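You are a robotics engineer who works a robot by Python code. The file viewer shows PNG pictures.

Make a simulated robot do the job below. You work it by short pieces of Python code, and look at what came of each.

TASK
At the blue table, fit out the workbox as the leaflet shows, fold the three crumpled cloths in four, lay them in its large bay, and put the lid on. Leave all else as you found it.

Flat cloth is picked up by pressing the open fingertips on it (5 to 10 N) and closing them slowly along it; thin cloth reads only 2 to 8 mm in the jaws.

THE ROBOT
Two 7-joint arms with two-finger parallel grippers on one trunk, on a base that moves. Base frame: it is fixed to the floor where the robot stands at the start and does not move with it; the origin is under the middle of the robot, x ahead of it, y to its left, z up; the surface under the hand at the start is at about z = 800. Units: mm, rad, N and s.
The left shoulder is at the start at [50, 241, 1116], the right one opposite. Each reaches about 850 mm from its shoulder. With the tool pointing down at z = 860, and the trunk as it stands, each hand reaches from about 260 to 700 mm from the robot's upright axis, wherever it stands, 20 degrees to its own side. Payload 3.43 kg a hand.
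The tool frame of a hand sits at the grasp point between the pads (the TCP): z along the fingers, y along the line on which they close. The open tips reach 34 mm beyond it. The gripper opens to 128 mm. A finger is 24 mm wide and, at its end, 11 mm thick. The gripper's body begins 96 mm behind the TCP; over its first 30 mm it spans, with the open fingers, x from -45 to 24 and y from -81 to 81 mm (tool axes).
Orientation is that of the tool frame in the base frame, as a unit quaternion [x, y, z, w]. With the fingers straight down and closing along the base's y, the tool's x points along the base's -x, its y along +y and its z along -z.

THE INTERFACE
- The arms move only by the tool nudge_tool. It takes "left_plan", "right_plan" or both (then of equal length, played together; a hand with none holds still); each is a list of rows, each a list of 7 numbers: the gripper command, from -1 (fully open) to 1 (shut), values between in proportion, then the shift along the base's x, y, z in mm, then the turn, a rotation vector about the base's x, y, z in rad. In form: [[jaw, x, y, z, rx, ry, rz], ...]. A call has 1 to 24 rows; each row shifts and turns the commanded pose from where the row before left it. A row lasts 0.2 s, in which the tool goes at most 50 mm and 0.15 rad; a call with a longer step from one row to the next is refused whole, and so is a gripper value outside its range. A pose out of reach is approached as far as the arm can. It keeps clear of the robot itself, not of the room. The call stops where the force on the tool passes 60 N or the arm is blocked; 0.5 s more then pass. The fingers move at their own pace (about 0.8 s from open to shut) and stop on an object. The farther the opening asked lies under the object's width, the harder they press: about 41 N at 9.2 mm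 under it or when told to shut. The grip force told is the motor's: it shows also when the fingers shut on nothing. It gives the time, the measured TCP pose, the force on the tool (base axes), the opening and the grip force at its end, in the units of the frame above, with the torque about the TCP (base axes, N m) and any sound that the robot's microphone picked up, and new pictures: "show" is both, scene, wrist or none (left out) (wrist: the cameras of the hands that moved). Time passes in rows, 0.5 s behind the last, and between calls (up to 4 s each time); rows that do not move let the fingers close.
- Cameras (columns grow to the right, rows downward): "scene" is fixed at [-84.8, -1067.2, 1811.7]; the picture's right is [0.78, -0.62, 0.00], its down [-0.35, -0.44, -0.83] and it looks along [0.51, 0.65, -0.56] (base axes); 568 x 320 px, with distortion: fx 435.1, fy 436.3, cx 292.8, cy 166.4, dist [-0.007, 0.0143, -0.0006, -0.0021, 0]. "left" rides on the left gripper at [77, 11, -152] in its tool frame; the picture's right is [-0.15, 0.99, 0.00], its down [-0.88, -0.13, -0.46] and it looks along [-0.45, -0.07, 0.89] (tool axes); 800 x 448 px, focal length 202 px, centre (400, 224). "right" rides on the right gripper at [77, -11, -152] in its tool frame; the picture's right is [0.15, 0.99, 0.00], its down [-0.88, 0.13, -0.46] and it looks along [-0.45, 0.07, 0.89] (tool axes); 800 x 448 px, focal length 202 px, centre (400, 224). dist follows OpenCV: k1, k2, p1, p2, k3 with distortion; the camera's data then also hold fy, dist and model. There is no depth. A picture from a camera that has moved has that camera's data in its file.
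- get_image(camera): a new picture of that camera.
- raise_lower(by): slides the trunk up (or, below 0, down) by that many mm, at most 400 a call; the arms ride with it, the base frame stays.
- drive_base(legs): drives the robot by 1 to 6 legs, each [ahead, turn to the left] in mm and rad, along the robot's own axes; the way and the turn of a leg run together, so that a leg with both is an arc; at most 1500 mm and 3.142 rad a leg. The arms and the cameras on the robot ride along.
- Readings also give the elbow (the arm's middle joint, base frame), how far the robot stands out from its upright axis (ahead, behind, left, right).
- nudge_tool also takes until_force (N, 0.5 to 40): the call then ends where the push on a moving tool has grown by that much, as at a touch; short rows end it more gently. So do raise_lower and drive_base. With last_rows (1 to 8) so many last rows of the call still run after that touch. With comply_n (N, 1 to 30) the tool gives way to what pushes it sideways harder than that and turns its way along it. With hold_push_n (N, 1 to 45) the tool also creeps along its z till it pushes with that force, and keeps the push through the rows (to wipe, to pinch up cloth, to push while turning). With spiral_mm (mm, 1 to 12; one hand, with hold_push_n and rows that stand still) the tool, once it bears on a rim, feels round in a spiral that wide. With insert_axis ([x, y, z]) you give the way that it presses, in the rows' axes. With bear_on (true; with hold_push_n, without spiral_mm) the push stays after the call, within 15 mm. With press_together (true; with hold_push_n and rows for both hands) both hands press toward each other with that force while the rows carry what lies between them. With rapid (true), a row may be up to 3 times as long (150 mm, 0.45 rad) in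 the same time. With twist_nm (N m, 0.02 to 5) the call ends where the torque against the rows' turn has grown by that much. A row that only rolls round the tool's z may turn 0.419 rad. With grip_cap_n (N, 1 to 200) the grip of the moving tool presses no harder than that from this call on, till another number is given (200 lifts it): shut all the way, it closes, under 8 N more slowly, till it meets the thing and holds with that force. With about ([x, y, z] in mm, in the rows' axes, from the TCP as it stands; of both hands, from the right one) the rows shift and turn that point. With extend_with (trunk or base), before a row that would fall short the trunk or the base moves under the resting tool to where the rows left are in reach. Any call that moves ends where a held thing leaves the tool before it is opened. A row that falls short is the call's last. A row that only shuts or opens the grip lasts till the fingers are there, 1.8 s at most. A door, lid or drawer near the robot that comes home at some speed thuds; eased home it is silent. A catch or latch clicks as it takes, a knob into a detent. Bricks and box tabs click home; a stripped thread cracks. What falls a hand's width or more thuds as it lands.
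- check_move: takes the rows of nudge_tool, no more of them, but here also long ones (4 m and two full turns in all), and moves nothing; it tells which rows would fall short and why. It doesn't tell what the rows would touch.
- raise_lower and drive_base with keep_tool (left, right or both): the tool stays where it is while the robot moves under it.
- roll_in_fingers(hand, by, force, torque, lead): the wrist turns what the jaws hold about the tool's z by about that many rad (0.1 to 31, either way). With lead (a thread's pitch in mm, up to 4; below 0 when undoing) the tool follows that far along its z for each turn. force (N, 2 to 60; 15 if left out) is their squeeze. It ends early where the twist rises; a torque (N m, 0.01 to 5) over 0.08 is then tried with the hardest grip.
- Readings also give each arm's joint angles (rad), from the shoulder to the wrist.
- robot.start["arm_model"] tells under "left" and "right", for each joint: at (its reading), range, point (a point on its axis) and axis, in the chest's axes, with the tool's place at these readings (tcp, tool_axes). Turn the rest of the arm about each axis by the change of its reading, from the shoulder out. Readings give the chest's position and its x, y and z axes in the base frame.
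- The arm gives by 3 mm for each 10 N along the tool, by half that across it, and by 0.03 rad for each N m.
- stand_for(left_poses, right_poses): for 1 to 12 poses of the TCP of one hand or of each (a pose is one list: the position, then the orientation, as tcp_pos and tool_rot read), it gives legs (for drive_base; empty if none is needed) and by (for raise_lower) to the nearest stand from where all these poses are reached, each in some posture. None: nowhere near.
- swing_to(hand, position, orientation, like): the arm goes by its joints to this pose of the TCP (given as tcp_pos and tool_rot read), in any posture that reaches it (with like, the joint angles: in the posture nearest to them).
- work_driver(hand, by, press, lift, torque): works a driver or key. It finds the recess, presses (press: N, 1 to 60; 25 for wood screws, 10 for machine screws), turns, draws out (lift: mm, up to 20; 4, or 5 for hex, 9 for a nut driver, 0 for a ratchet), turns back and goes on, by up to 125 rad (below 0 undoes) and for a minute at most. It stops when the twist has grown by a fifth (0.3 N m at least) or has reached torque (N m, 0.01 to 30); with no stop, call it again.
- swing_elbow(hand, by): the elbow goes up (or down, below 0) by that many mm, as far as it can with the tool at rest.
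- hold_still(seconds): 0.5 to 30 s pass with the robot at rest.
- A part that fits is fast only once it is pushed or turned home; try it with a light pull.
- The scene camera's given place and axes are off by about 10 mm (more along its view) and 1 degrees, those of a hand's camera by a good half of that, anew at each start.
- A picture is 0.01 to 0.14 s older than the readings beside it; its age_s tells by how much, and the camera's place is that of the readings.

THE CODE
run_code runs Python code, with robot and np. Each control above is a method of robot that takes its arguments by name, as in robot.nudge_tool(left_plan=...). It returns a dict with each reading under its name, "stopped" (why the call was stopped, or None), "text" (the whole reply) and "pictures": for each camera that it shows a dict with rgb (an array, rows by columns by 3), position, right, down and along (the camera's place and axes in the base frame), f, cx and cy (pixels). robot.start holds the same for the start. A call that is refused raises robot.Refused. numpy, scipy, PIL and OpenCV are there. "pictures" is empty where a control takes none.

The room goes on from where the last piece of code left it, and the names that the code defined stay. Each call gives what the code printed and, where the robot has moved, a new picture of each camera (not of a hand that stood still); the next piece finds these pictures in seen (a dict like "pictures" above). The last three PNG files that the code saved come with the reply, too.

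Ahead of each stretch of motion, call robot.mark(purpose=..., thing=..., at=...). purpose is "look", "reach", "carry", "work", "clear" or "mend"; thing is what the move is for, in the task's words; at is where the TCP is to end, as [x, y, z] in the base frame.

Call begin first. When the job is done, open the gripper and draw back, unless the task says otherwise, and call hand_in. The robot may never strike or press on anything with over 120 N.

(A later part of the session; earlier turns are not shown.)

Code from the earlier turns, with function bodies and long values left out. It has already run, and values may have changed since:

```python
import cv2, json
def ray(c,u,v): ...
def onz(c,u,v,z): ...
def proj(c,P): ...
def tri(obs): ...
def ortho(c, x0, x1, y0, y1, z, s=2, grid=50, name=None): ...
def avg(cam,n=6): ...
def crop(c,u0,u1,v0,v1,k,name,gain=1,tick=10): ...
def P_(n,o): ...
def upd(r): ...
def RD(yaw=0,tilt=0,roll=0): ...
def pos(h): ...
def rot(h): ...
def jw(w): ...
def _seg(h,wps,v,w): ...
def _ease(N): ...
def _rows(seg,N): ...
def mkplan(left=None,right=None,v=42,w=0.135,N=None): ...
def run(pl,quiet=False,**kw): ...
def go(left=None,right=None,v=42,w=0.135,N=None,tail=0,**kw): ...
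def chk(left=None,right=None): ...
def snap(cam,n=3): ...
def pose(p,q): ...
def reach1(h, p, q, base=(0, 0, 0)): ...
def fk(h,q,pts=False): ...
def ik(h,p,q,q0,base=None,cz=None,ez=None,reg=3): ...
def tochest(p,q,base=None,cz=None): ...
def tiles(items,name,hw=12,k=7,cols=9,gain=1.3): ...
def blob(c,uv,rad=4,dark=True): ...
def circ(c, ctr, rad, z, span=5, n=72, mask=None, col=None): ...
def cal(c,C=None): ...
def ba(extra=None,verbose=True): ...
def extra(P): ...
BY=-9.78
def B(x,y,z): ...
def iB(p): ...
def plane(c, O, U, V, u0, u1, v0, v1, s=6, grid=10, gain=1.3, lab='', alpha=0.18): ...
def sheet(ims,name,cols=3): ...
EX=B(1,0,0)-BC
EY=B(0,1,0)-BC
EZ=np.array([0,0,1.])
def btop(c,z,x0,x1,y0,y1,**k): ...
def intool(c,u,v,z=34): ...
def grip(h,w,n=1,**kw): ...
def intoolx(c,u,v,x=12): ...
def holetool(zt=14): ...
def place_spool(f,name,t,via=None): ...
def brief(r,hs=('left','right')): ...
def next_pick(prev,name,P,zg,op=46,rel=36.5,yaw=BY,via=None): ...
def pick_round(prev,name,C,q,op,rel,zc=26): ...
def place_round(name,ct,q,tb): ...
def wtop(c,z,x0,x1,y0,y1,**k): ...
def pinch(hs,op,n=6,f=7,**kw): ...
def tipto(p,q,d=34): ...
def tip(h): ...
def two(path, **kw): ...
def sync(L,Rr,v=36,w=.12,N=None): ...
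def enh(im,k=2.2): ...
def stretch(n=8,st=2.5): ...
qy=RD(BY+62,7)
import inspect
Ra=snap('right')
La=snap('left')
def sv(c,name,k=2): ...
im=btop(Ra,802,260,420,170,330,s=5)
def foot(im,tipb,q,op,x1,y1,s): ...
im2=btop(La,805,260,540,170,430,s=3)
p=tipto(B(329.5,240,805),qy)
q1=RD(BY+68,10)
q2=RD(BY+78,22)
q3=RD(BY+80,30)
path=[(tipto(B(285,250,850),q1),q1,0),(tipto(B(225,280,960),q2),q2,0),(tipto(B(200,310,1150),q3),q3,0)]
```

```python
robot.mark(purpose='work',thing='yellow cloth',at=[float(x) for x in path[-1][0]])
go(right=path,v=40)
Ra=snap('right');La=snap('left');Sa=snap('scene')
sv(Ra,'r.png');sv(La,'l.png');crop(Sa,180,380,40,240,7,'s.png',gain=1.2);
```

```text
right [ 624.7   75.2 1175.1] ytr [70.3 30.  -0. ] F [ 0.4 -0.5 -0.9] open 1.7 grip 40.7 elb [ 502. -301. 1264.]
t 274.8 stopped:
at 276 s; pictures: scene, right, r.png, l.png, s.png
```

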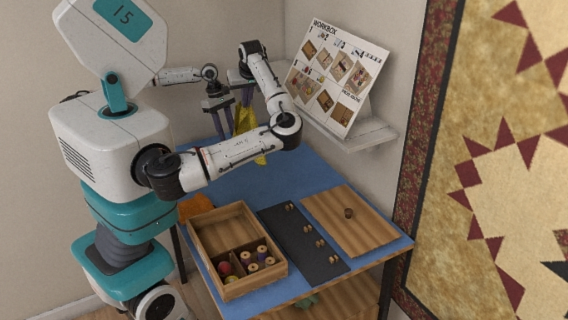

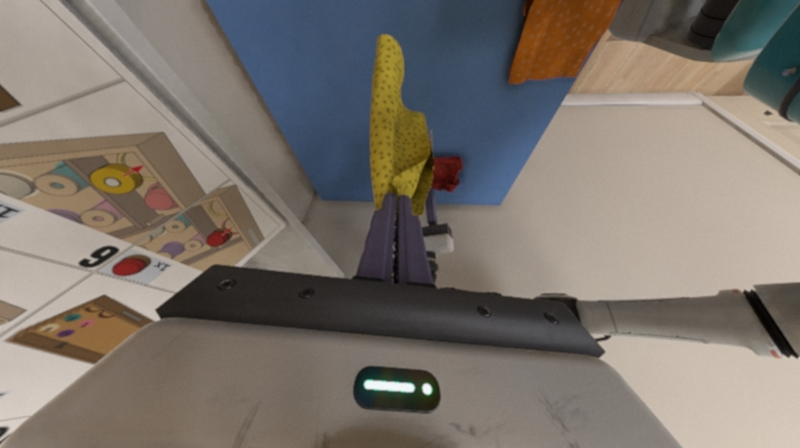

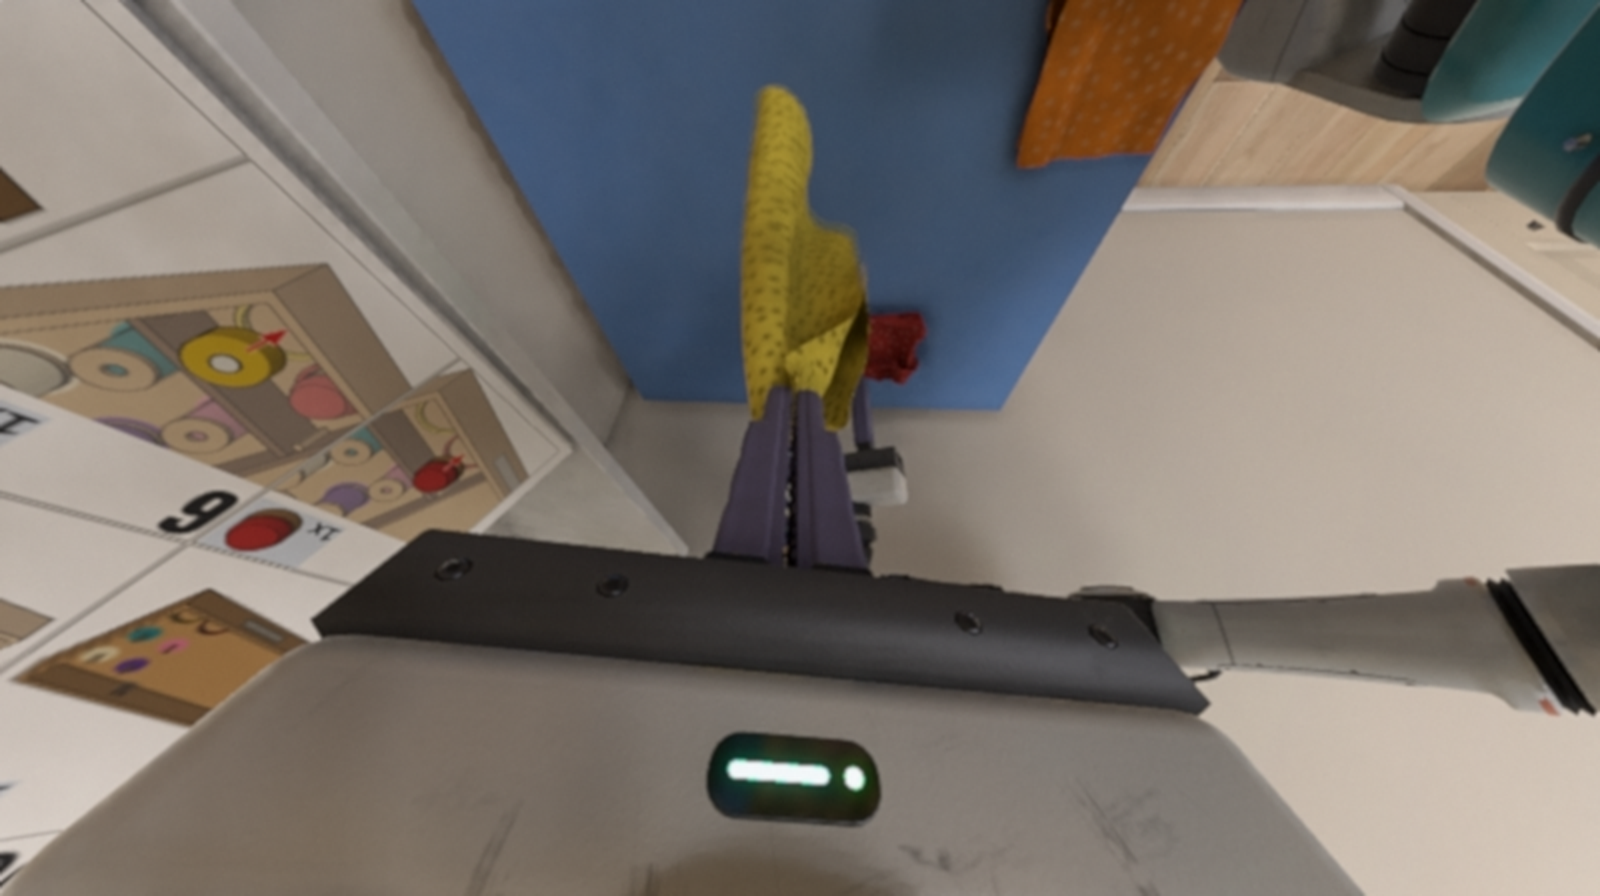

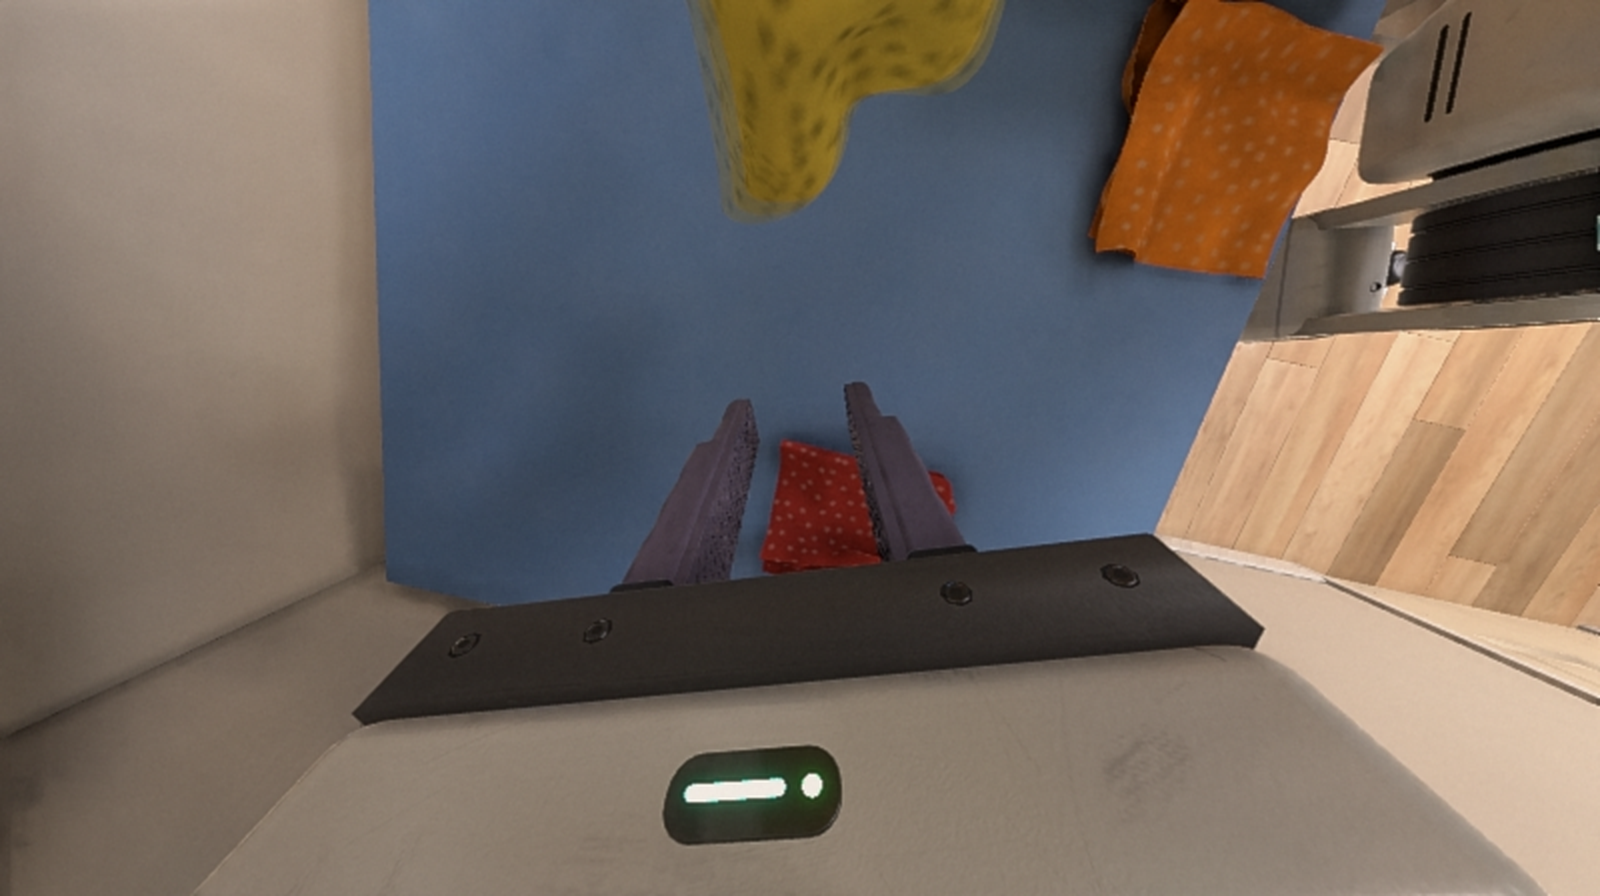

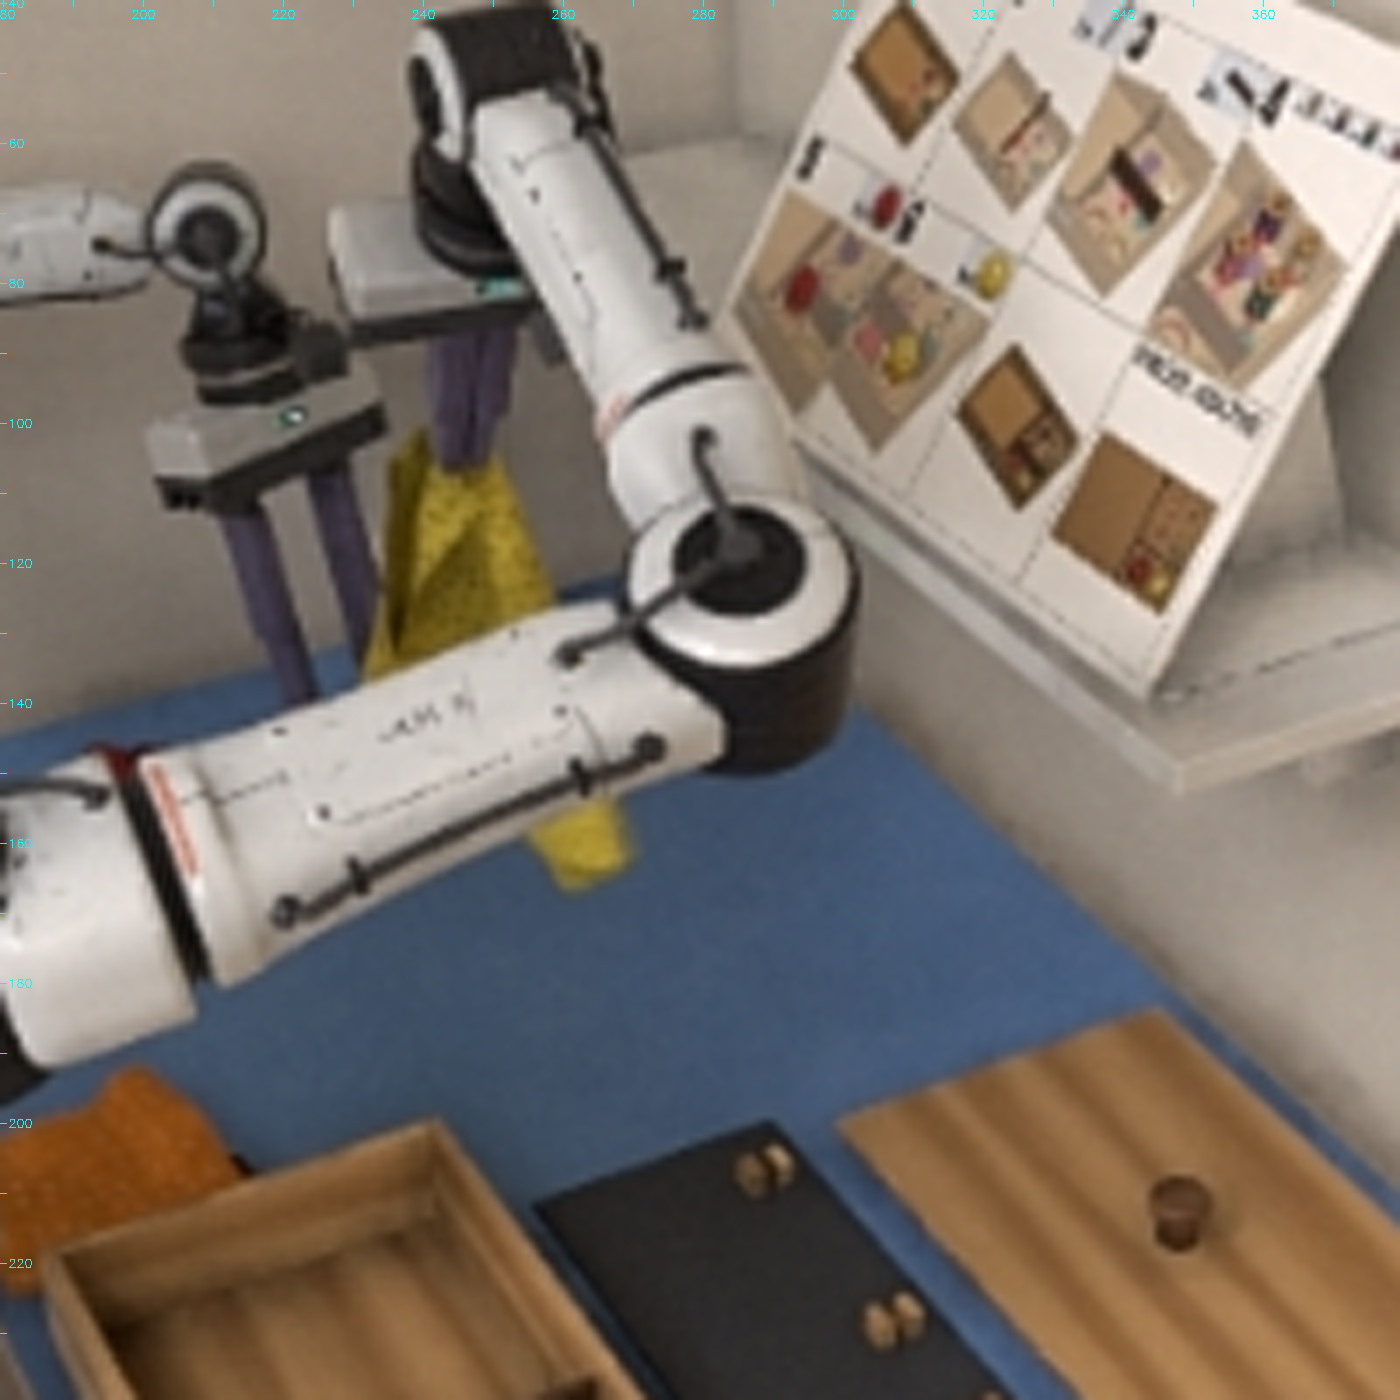

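```python
for i in range(4): robot.get_image(camera='scene')
Ra=snap('right',2);La=snap('left',2);Sa=snap('scene',3)
a=crop(Ra,340,480,0,240,5,None,gain=1.3);b=crop(La,320,520,0,140,5,None,gain=1.4);c=crop(Sa,210,290,80,180,10,None,gain=1.2)
sheet([a,c],'a.png',2);sheet([b],'b.png',1)
```

```text
at 278 s; pictures: a.png, b.png
```

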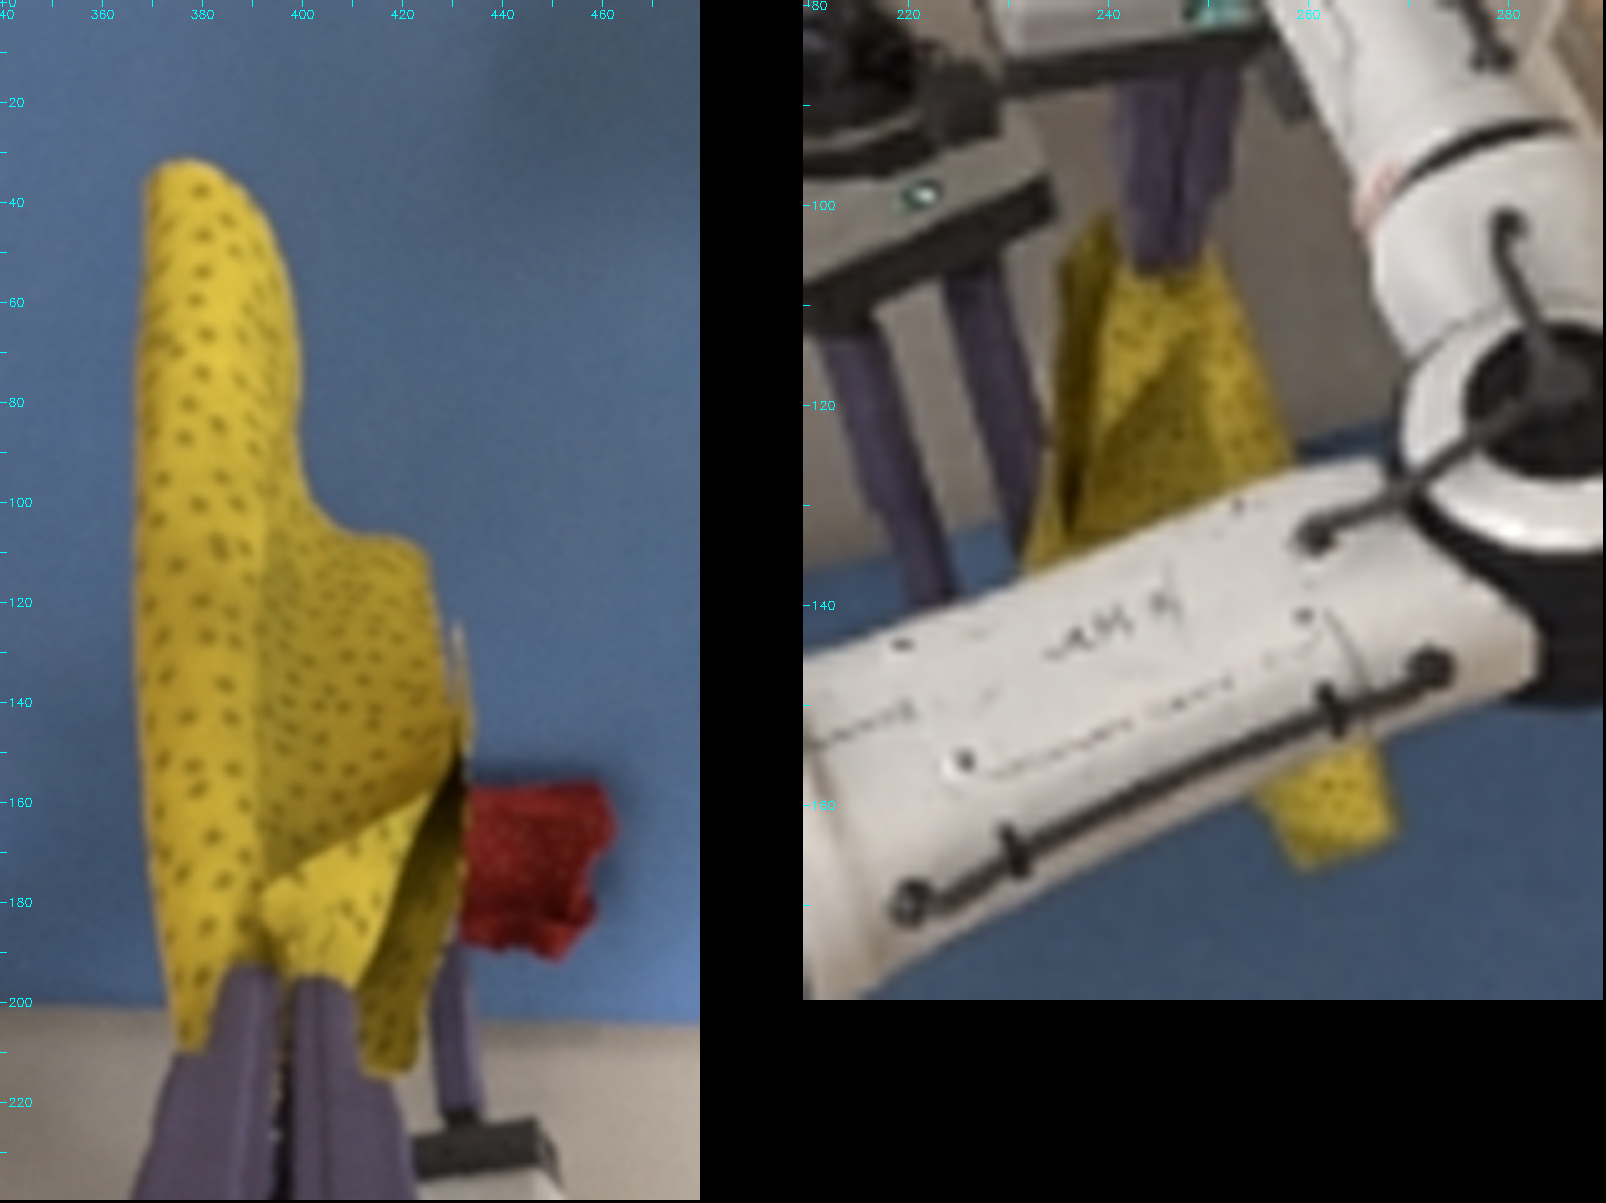

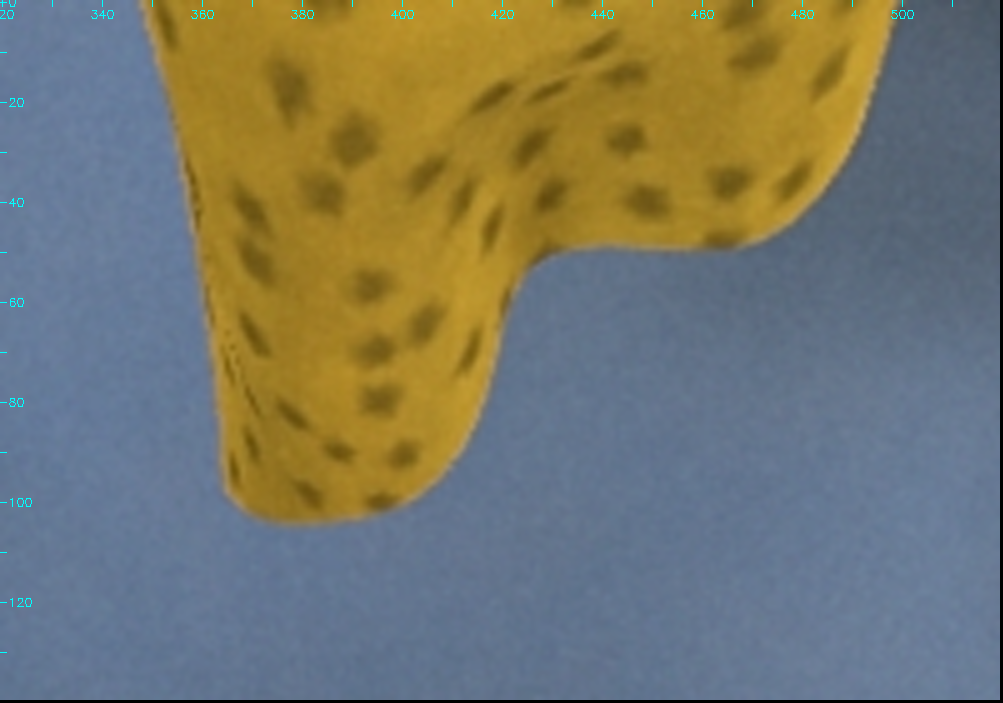

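```python
def T(*a):
    r=tri([(cal(c),u,v) for c,u,v in a])
    return r
for a in [((La,385,104),(Ra,378,208)),((La,470,48),(Ra,417,213)),((Ra,378,32),(Sa,264,164)),((Ra,432,124),(Sa,231,137)),((Ra,417,213),(Sa,239,102)),((Ra,378,208),(Sa,250,105))]:
    r=T(*a); print(r if not isinstance(r,tuple) else (iB(r[0]),r[1:]))
print(iB(cal(La)['position']),iB(cal(Ra)['position']))
```

```text
(array([ 218.4,  427.8, 1056.3]), ([array([-81.5, -30. ]), array([15. , -1.3])],))
(array([ 174.6,  421.9, 1072.6]), ([array([-9.2, -2. ]), array([1.2, 0.2])],))
(array([229. , 233.8, 931.6]), ([array([4.2, 1.8]), array([ 1.5, -0.2])],))
(array([ 149.6,  308.8, 1023.2]), ([array([9.1, 7.9]), array([4.2, 1.4])],))
(array([ 176.4,  306.6, 1158.4]), ([array([0.9, 2.2]), array([0.4, 0.5])],))
(array([ 225. ,  337.9, 1125.2]), ([array([-1.6, -1.8]), array([-0.7, -0.4])],))
[ 179.3  452.2 1125.3] [ 178.1  151.1 1268.5]
at 278 s; pictures: none, as the robot has not moved
```

```python
qa=RD(BY+75,15);qb=RD(BY+72,10)
path=[(tipto(B(100,340,1095),qa),qa,0),(tipto(B(78,345,1035),qa),qa,0),(tipto(B(170,315,935),qb),qb,0),(tipto(B(282,275,862),qb),qb,0)]
chk(right=path)
robot.mark(purpose='work',thing='yellow cloth',at=[float(x) for x in path[-1][0]])
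go(right=path,v=34)
Ra=snap('right');La=snap('left');Sa=snap('scene')
sv(Ra,'r.png');sv(La,'l.png');crop(Sa,180,380,100,240,7,'s.png',gain=1.2);
```

```text
every row is in reach
right [703.9  37.7 894.8] ytr [62.4 10.3  0.1] F [0.3 0.9 0.7] open 1.7 grip 41.4 elb [ 512. -243. 1165.]
t 281.4 stopped:
at 281 s; pictures: scene, right, r.png, l.png, s.png
```

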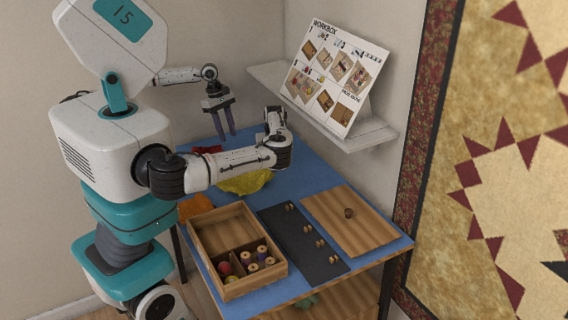

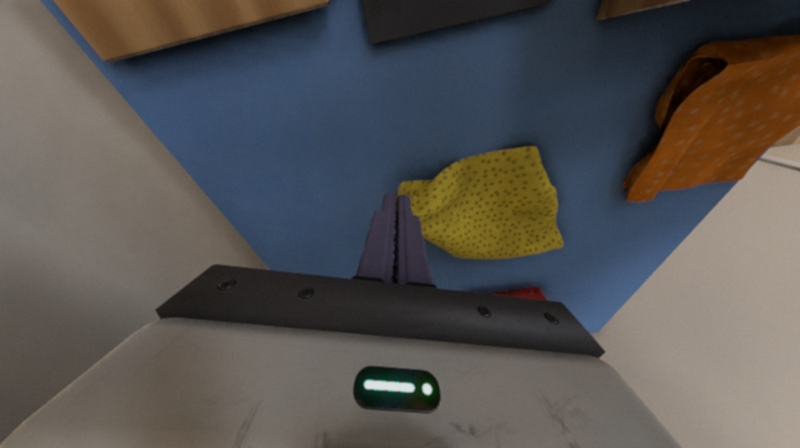

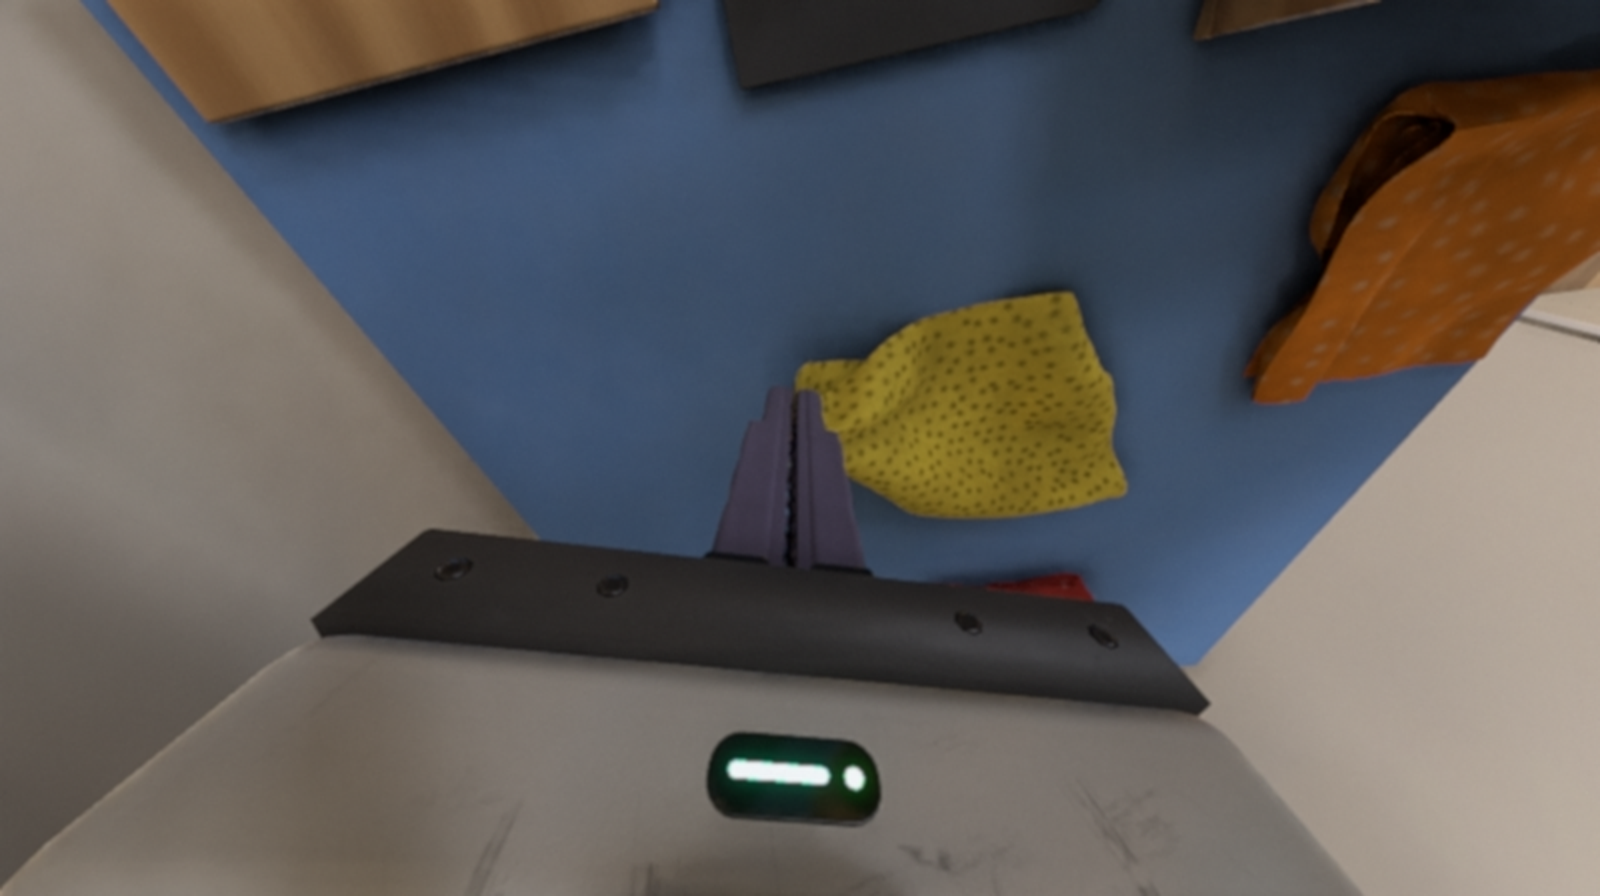

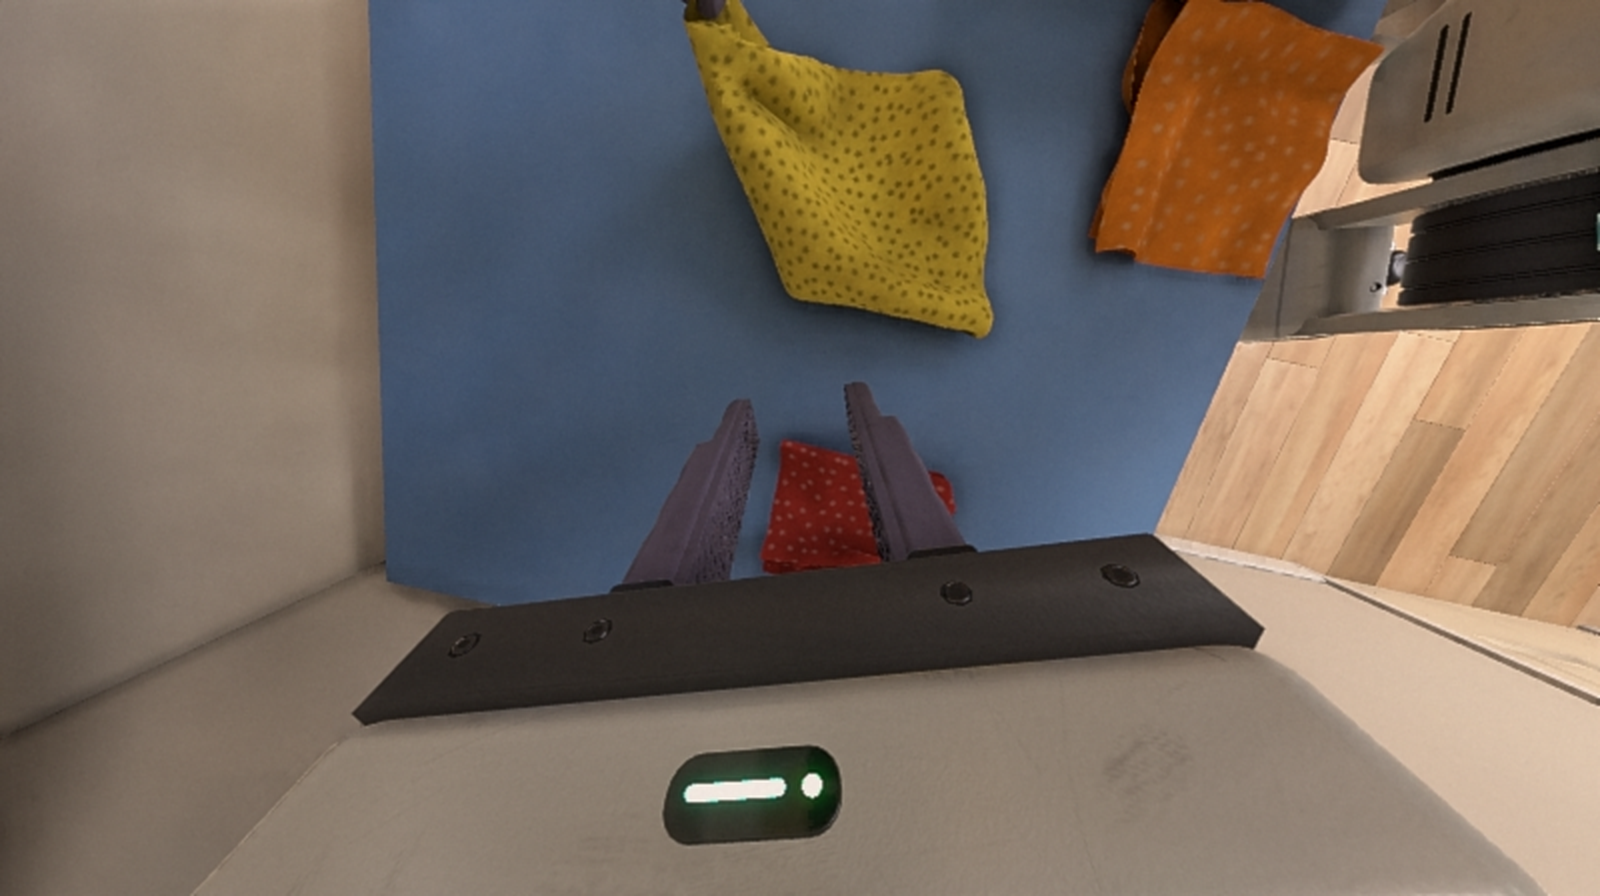

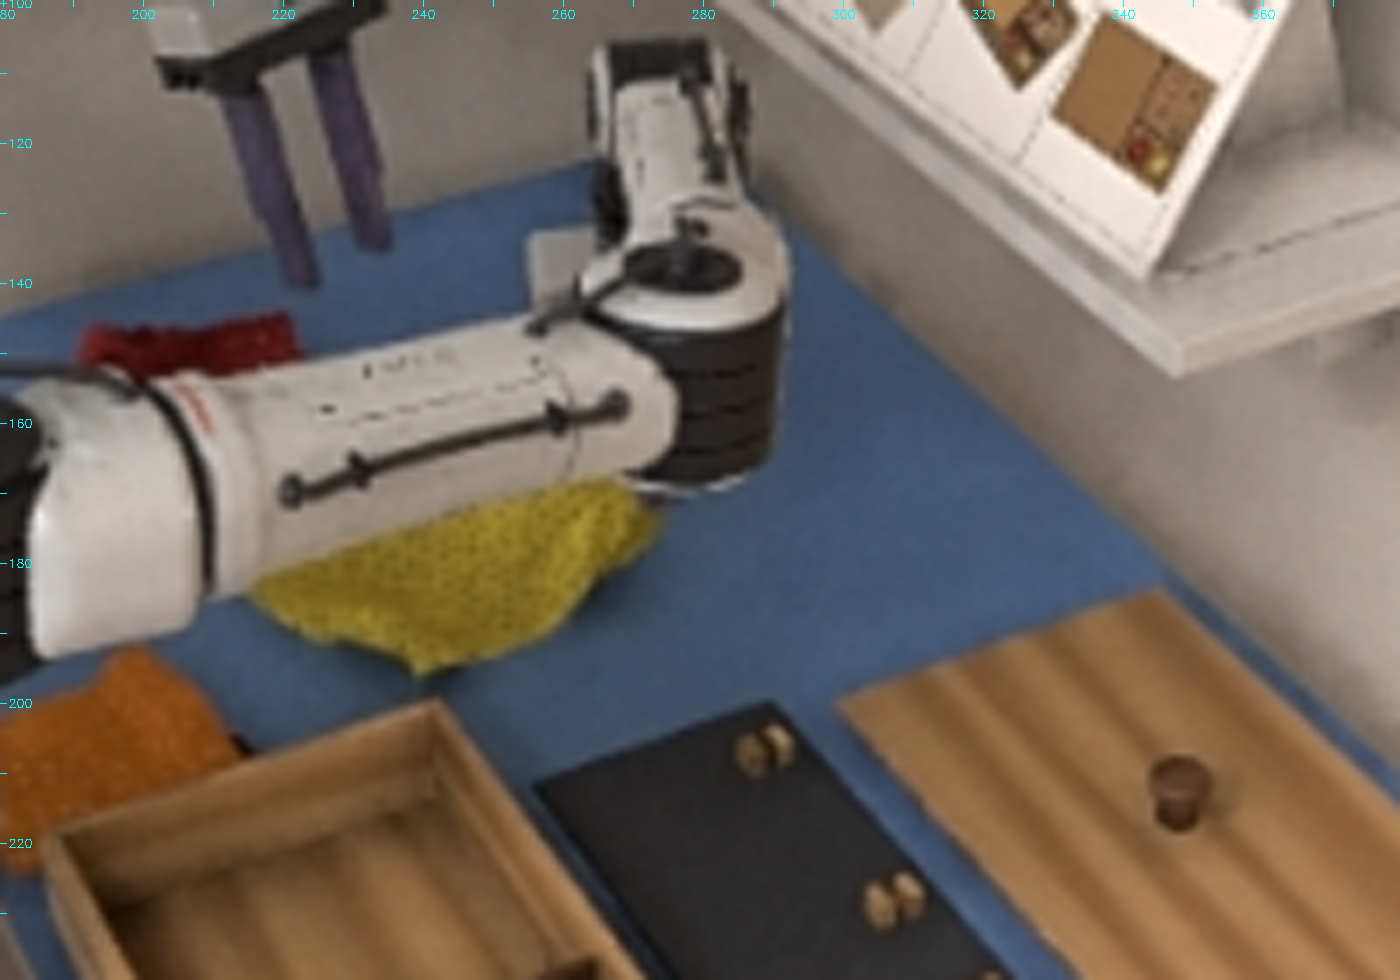

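```python
a=btop(La,805,60,320,220,490,s=3.5,gain=1.4);b=btop(Ra,805,60,320,220,490,s=3.5,gain=1.4)
sheet([a,b],'a.png',2)
a=crop(La,330,510,0,180,6,None,gain=1.5);b=crop(Ra,385,575,130,280,5,None,gain=1.5)
sheet([a],'b.png',1);sheet([b],'c.png',1)
```

```text
at 281 s; pictures: a.png, b.png, c.png
```

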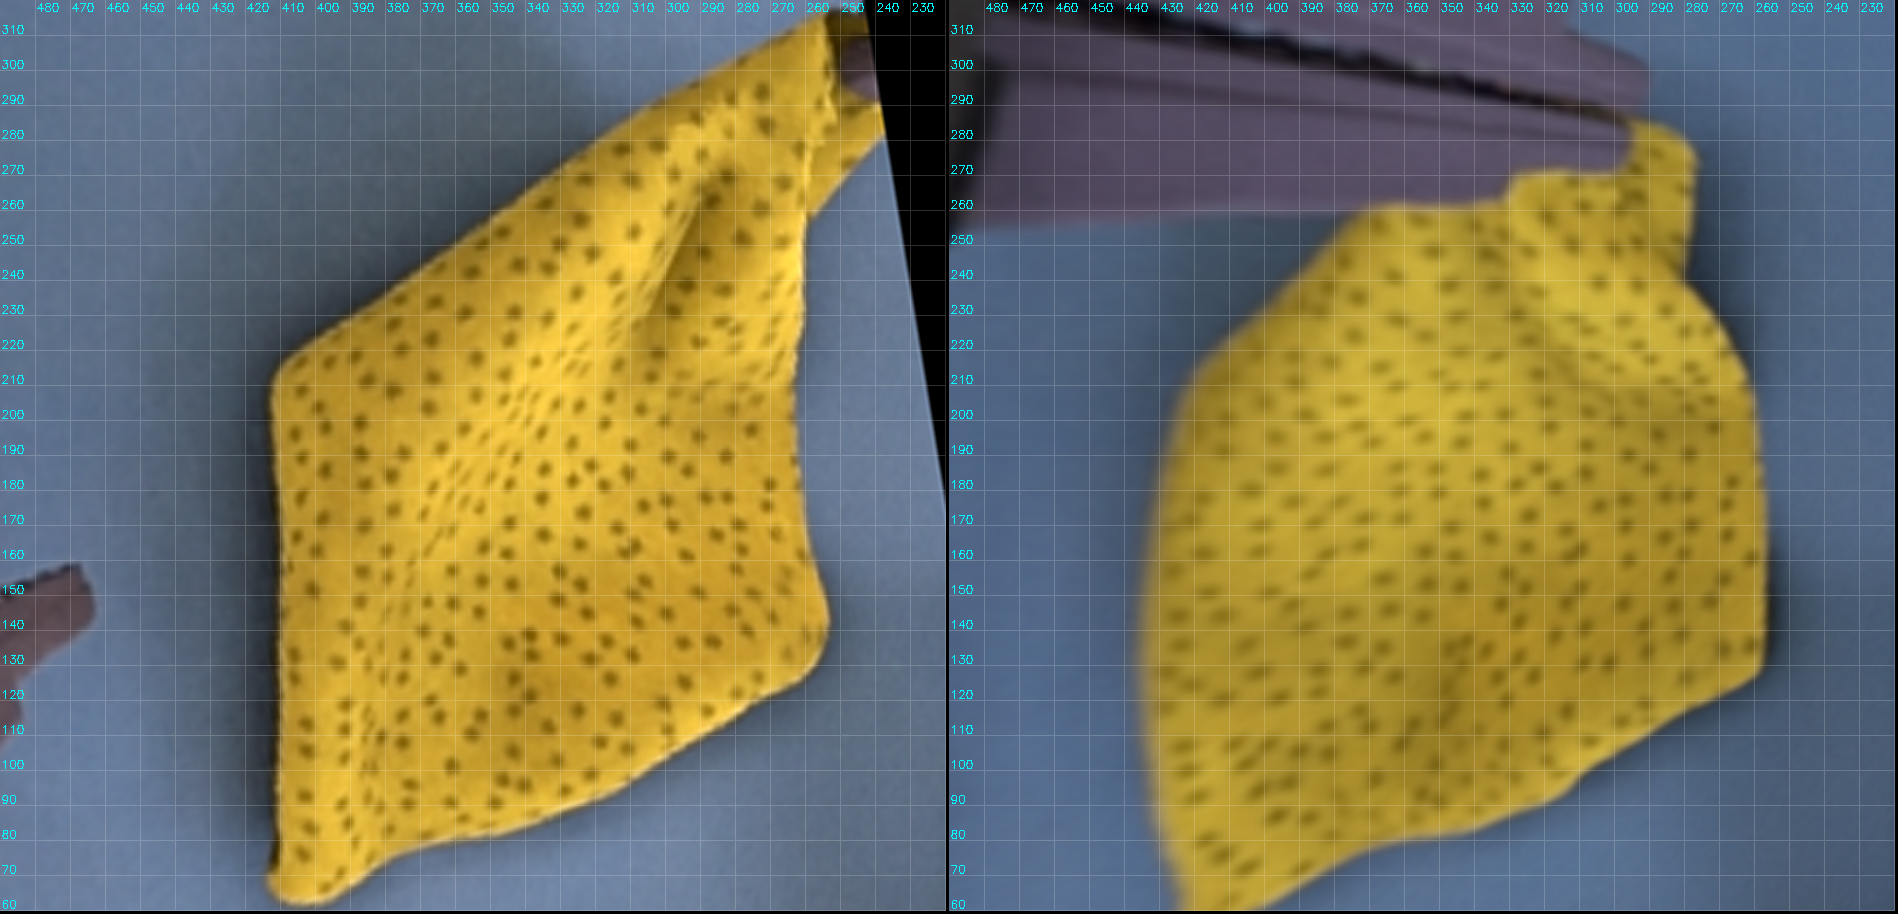

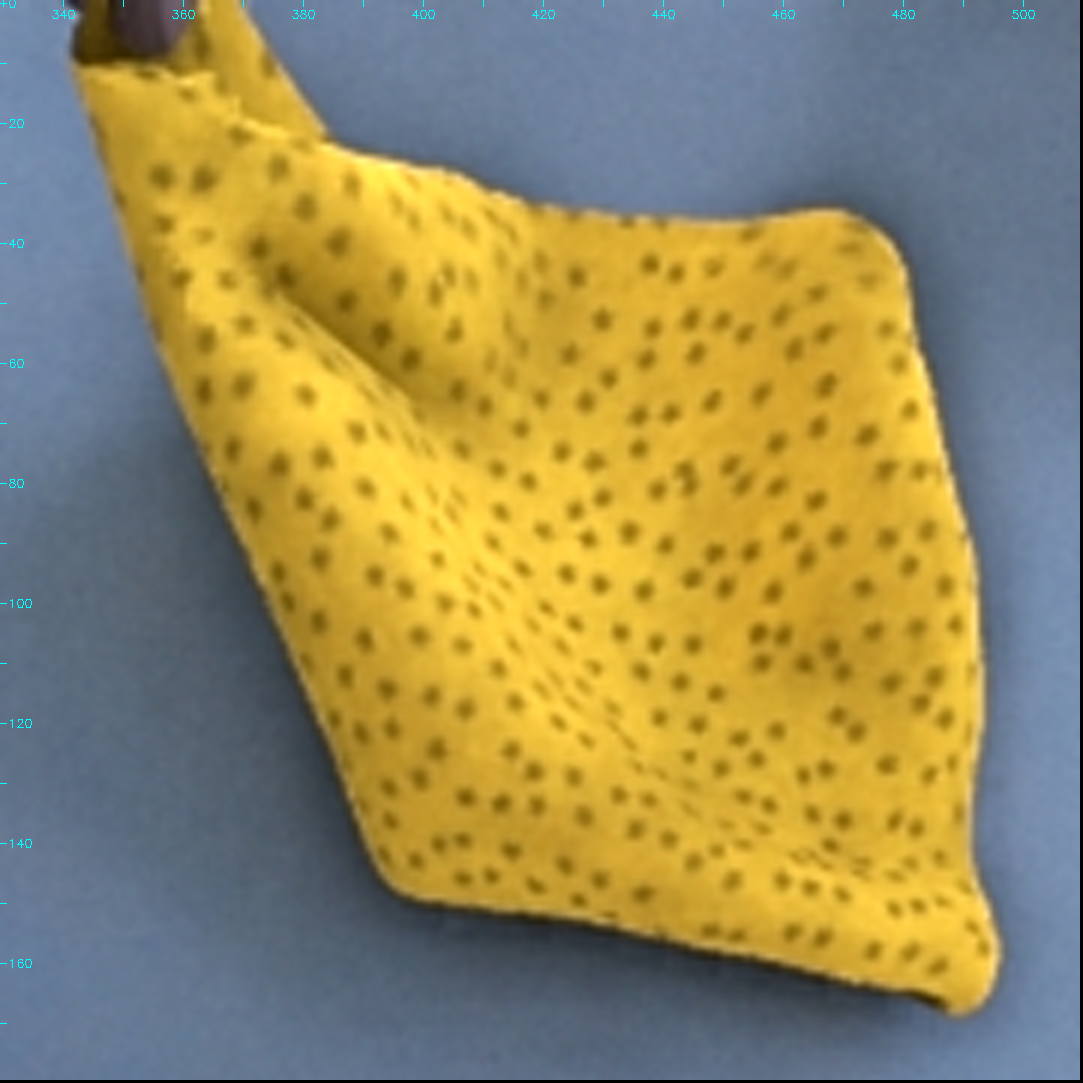

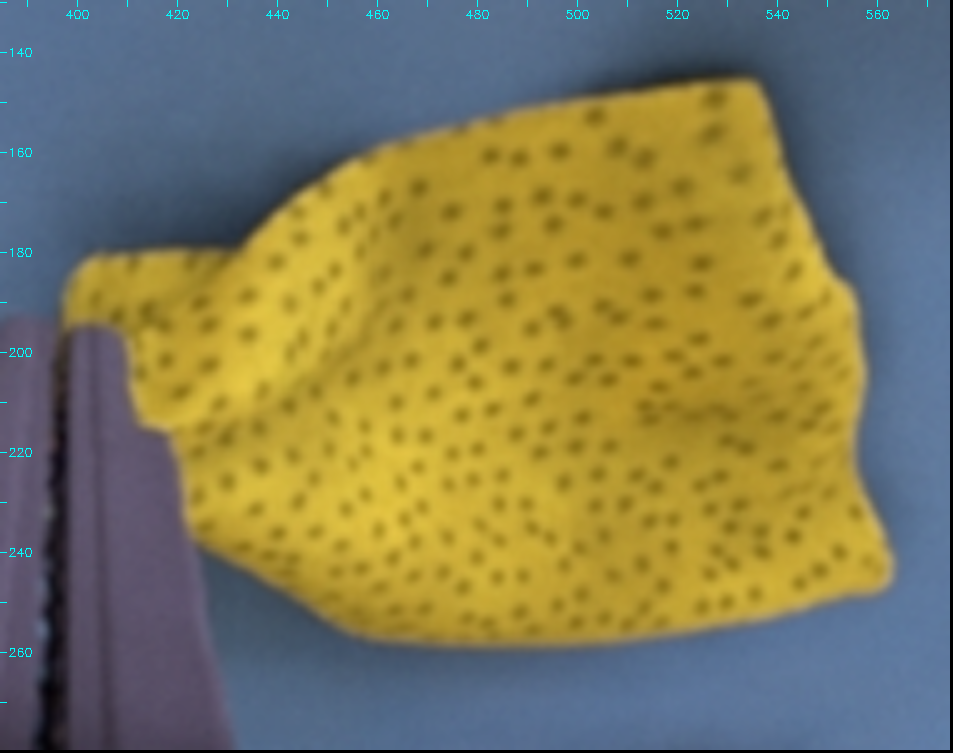

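```python
def sweep(c1,c2,x0,x1,y0,y1,zs,s=2,win=15,slopes=((0,0),)):
    xs=np.linspace(x1,x0,int((x1-x0)*s)+1);ys=np.linspace(y1,y0,int((y1-y0)*s)+1)
    X,Y=np.meshgrid(xs,ys,indexing='ij')
    g=[c['rgb'][...,:2].astype(np.float32).mean(2) for c in(c1,c2)]
    cs=[cal(c1),cal(c2)]
    best=np.full(X.shape,-1.);Z=np.zeros(X.shape)
    O=B(0,0,0)
    for sx,sy in slopes:
        off=sx*(X-X.mean())+sy*(Y-Y.mean());m=np.abs(off).max()
        for z in np.arange(zs[0]-m,zs[1]+m,1.):
            ZZ=z+off
            P=O+X[...,None]*EX+Y[...,None]*EY+ZZ[...,None]*EZ
            I=[]
            for c,gg in zip(cs,g):
                uv=proj(c,P).astype(np.float32);a=cv2.remap(gg,uv[...,0],uv[...,1],cv2.INTER_CUBIC)
                a=cv2.GaussianBlur(a,(0,0),.9*s);a=a/cv2.GaussianBlur(a,(0,0),4*s)-1;I.append(a)
            G=lambda a:cv2.GaussianBlur(a,(0,0),win*s/2.5)
            n=G(I[0]*I[1])/np.sqrt(G(I[0]**2)*G(I[1]**2)+1e-10)
            k=(n>best)&(ZZ>=zs[0])&(ZZ<=zs[1]);best[k]=n[k];Z[k]=ZZ[k]
    return xs,ys,Z,best
sl=[(0,0),(0,.35),(0,-.35),(.35,0),(-.35,0),(.4,.4),(.4,-.4),(0,.7)]
xs,ys,Z,bs=sweep(La,Ra,55,290,240,440,(799,880),s=1.5,win=16,slopes=sl)
print('     '+' '.join('%4d'%y for y in range(430,245,-10)))
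for x in range(280,55,-10):
    i=np.argmin(abs(xs-x))
    print('%4d '%x+' '.join(('%4d'%(Z[i,j]-800) if bs[i,j]>.72 else '   .') for j in [np.argmin(abs(ys-y)) for y in range(430,245,-10)]))
```

```text
code95:16: RuntimeWarning: invalid value encountered in divide
  a=cv2.GaussianBlur(a,(0,0),.9*s);a=a/cv2.GaussianBlur(a,(0,0),4*s)-1;I.append(a)
      430  420  410  400  390  380  370  360  350  340  330  320  310  300  290  280  270  260  250
 280    .    .    .    .    .    .    .    .    .    .    .    .    .    .    .    .    .    .    .
 270    .    .    .    .    .    .    .    .    .    0    .    .    .    .    .    .    .    .    .
 260    .    .    .    .    .    .    .   32   32    .    .    .    .    .    .    .    .    .    .
 250    .    .    .    .    .   27   28   28    .    .    .    .    .    .    .    .    .   19    .
 240    .    .   22   17   24   24   24    .    .    .    .    .    .    .    .    .   20   16   11
 230    .   24   19   19   20   20    .    .    .    .    .    .    .    .    .    .   15   11    7
 220   27   20   16   16   20    .    .    .    .    .    .    .    .    .    .    .   10    6    2
 210   26   19   13   76    .    .    .    .    .    .    .   10    .    .    .    .    3    3    3
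 200   28   16   16    .    .    .    .    .    .    .   10    7    5    .    4    2    2    2    1
 190   18   18   18    .    .    .    .    .    .   10    .    5    3    3    2    1    1    1    1
 180   21   21   19    .    .    .    .    .   11    .    7    5    4    3    2    2    2    1    1
 170   35   28   21    .    .    .    .    .    8    6    6    6    5    4    4    4    3    2    4
 160   30   29   22    .    .    .    .    9    6    6    6    6    7    7    8    8    .    4    4
 150   30   27   23    .    .    .    .    8    6    6    6    .   10   11   12   13    .    7    6
 140   30   29   22    .    .    .   11    8    7    .    .    .   14    .   18    .    .    6    9
 130   29   29   22    .    .    .   11    9    .    .   65   69    .    .    .   10   10    6    9
 120   29   28   22    .    .    .   10   10   10   70   69   68   72   14   13   11    8    2    2
 110   28   27   21    .    .    .   11   10   10   13   72   68   72   12   10   13   13   11    7
 100   33   26   19    .    .    .    .   53   58   14   16   55    7    9   11   14   15   10    .
  90   32   25   18    .    .    .   50   54   54   11   16   19    3    7   14   11    .    .   75
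  80   31   19    .    .    .    5    5    6    6   10   12   15    6    3    .    .    .    .   71
  70    .    .    .   21    2    1    4    8    9   10   11    8    0    .    .    .    .    .   66
  60    .   19   20   21    6    6    7    4   10    7    0   43   39    .   39   39   40   41   41
at 281 s; pictures: none, as the robot has not moved
```

```python
Rb=snap('right',8);Lb=snap('left',6);Sb=snap('scene',8)
def zoom(c,u0,u1,v0,v1,k,g=.7):
    a=np.asarray(c['rgb'],np.float32)[v0:v1,u0:u1]
    a=cv2.resize(a,None,fx=k,fy=k,interpolation=cv2.INTER_CUBIC)
    a=a+1.2*(a-cv2.GaussianBlur(a,(0,0),k*1.0))
    a=np.clip(a,0,255);a=(a/np.percentile(a,99.5)).clip(0,1)**g*255
    return a.astype(np.uint8)
a=zoom(Rb,490,575,130,215,10);b=zoom(Lb,435,510,20,105,10)
sheet([a,b],'a.png',2)
sheet([zoom(Sb,208,280,160,204,20)],'b.png',1)
sheet([zoom(Lb,450,510,120,180,12),zoom(Rb,525,575,210,270,12)],'c.png',2)
```

```text
at 281 s; pictures: a.png, b.png, c.png
```

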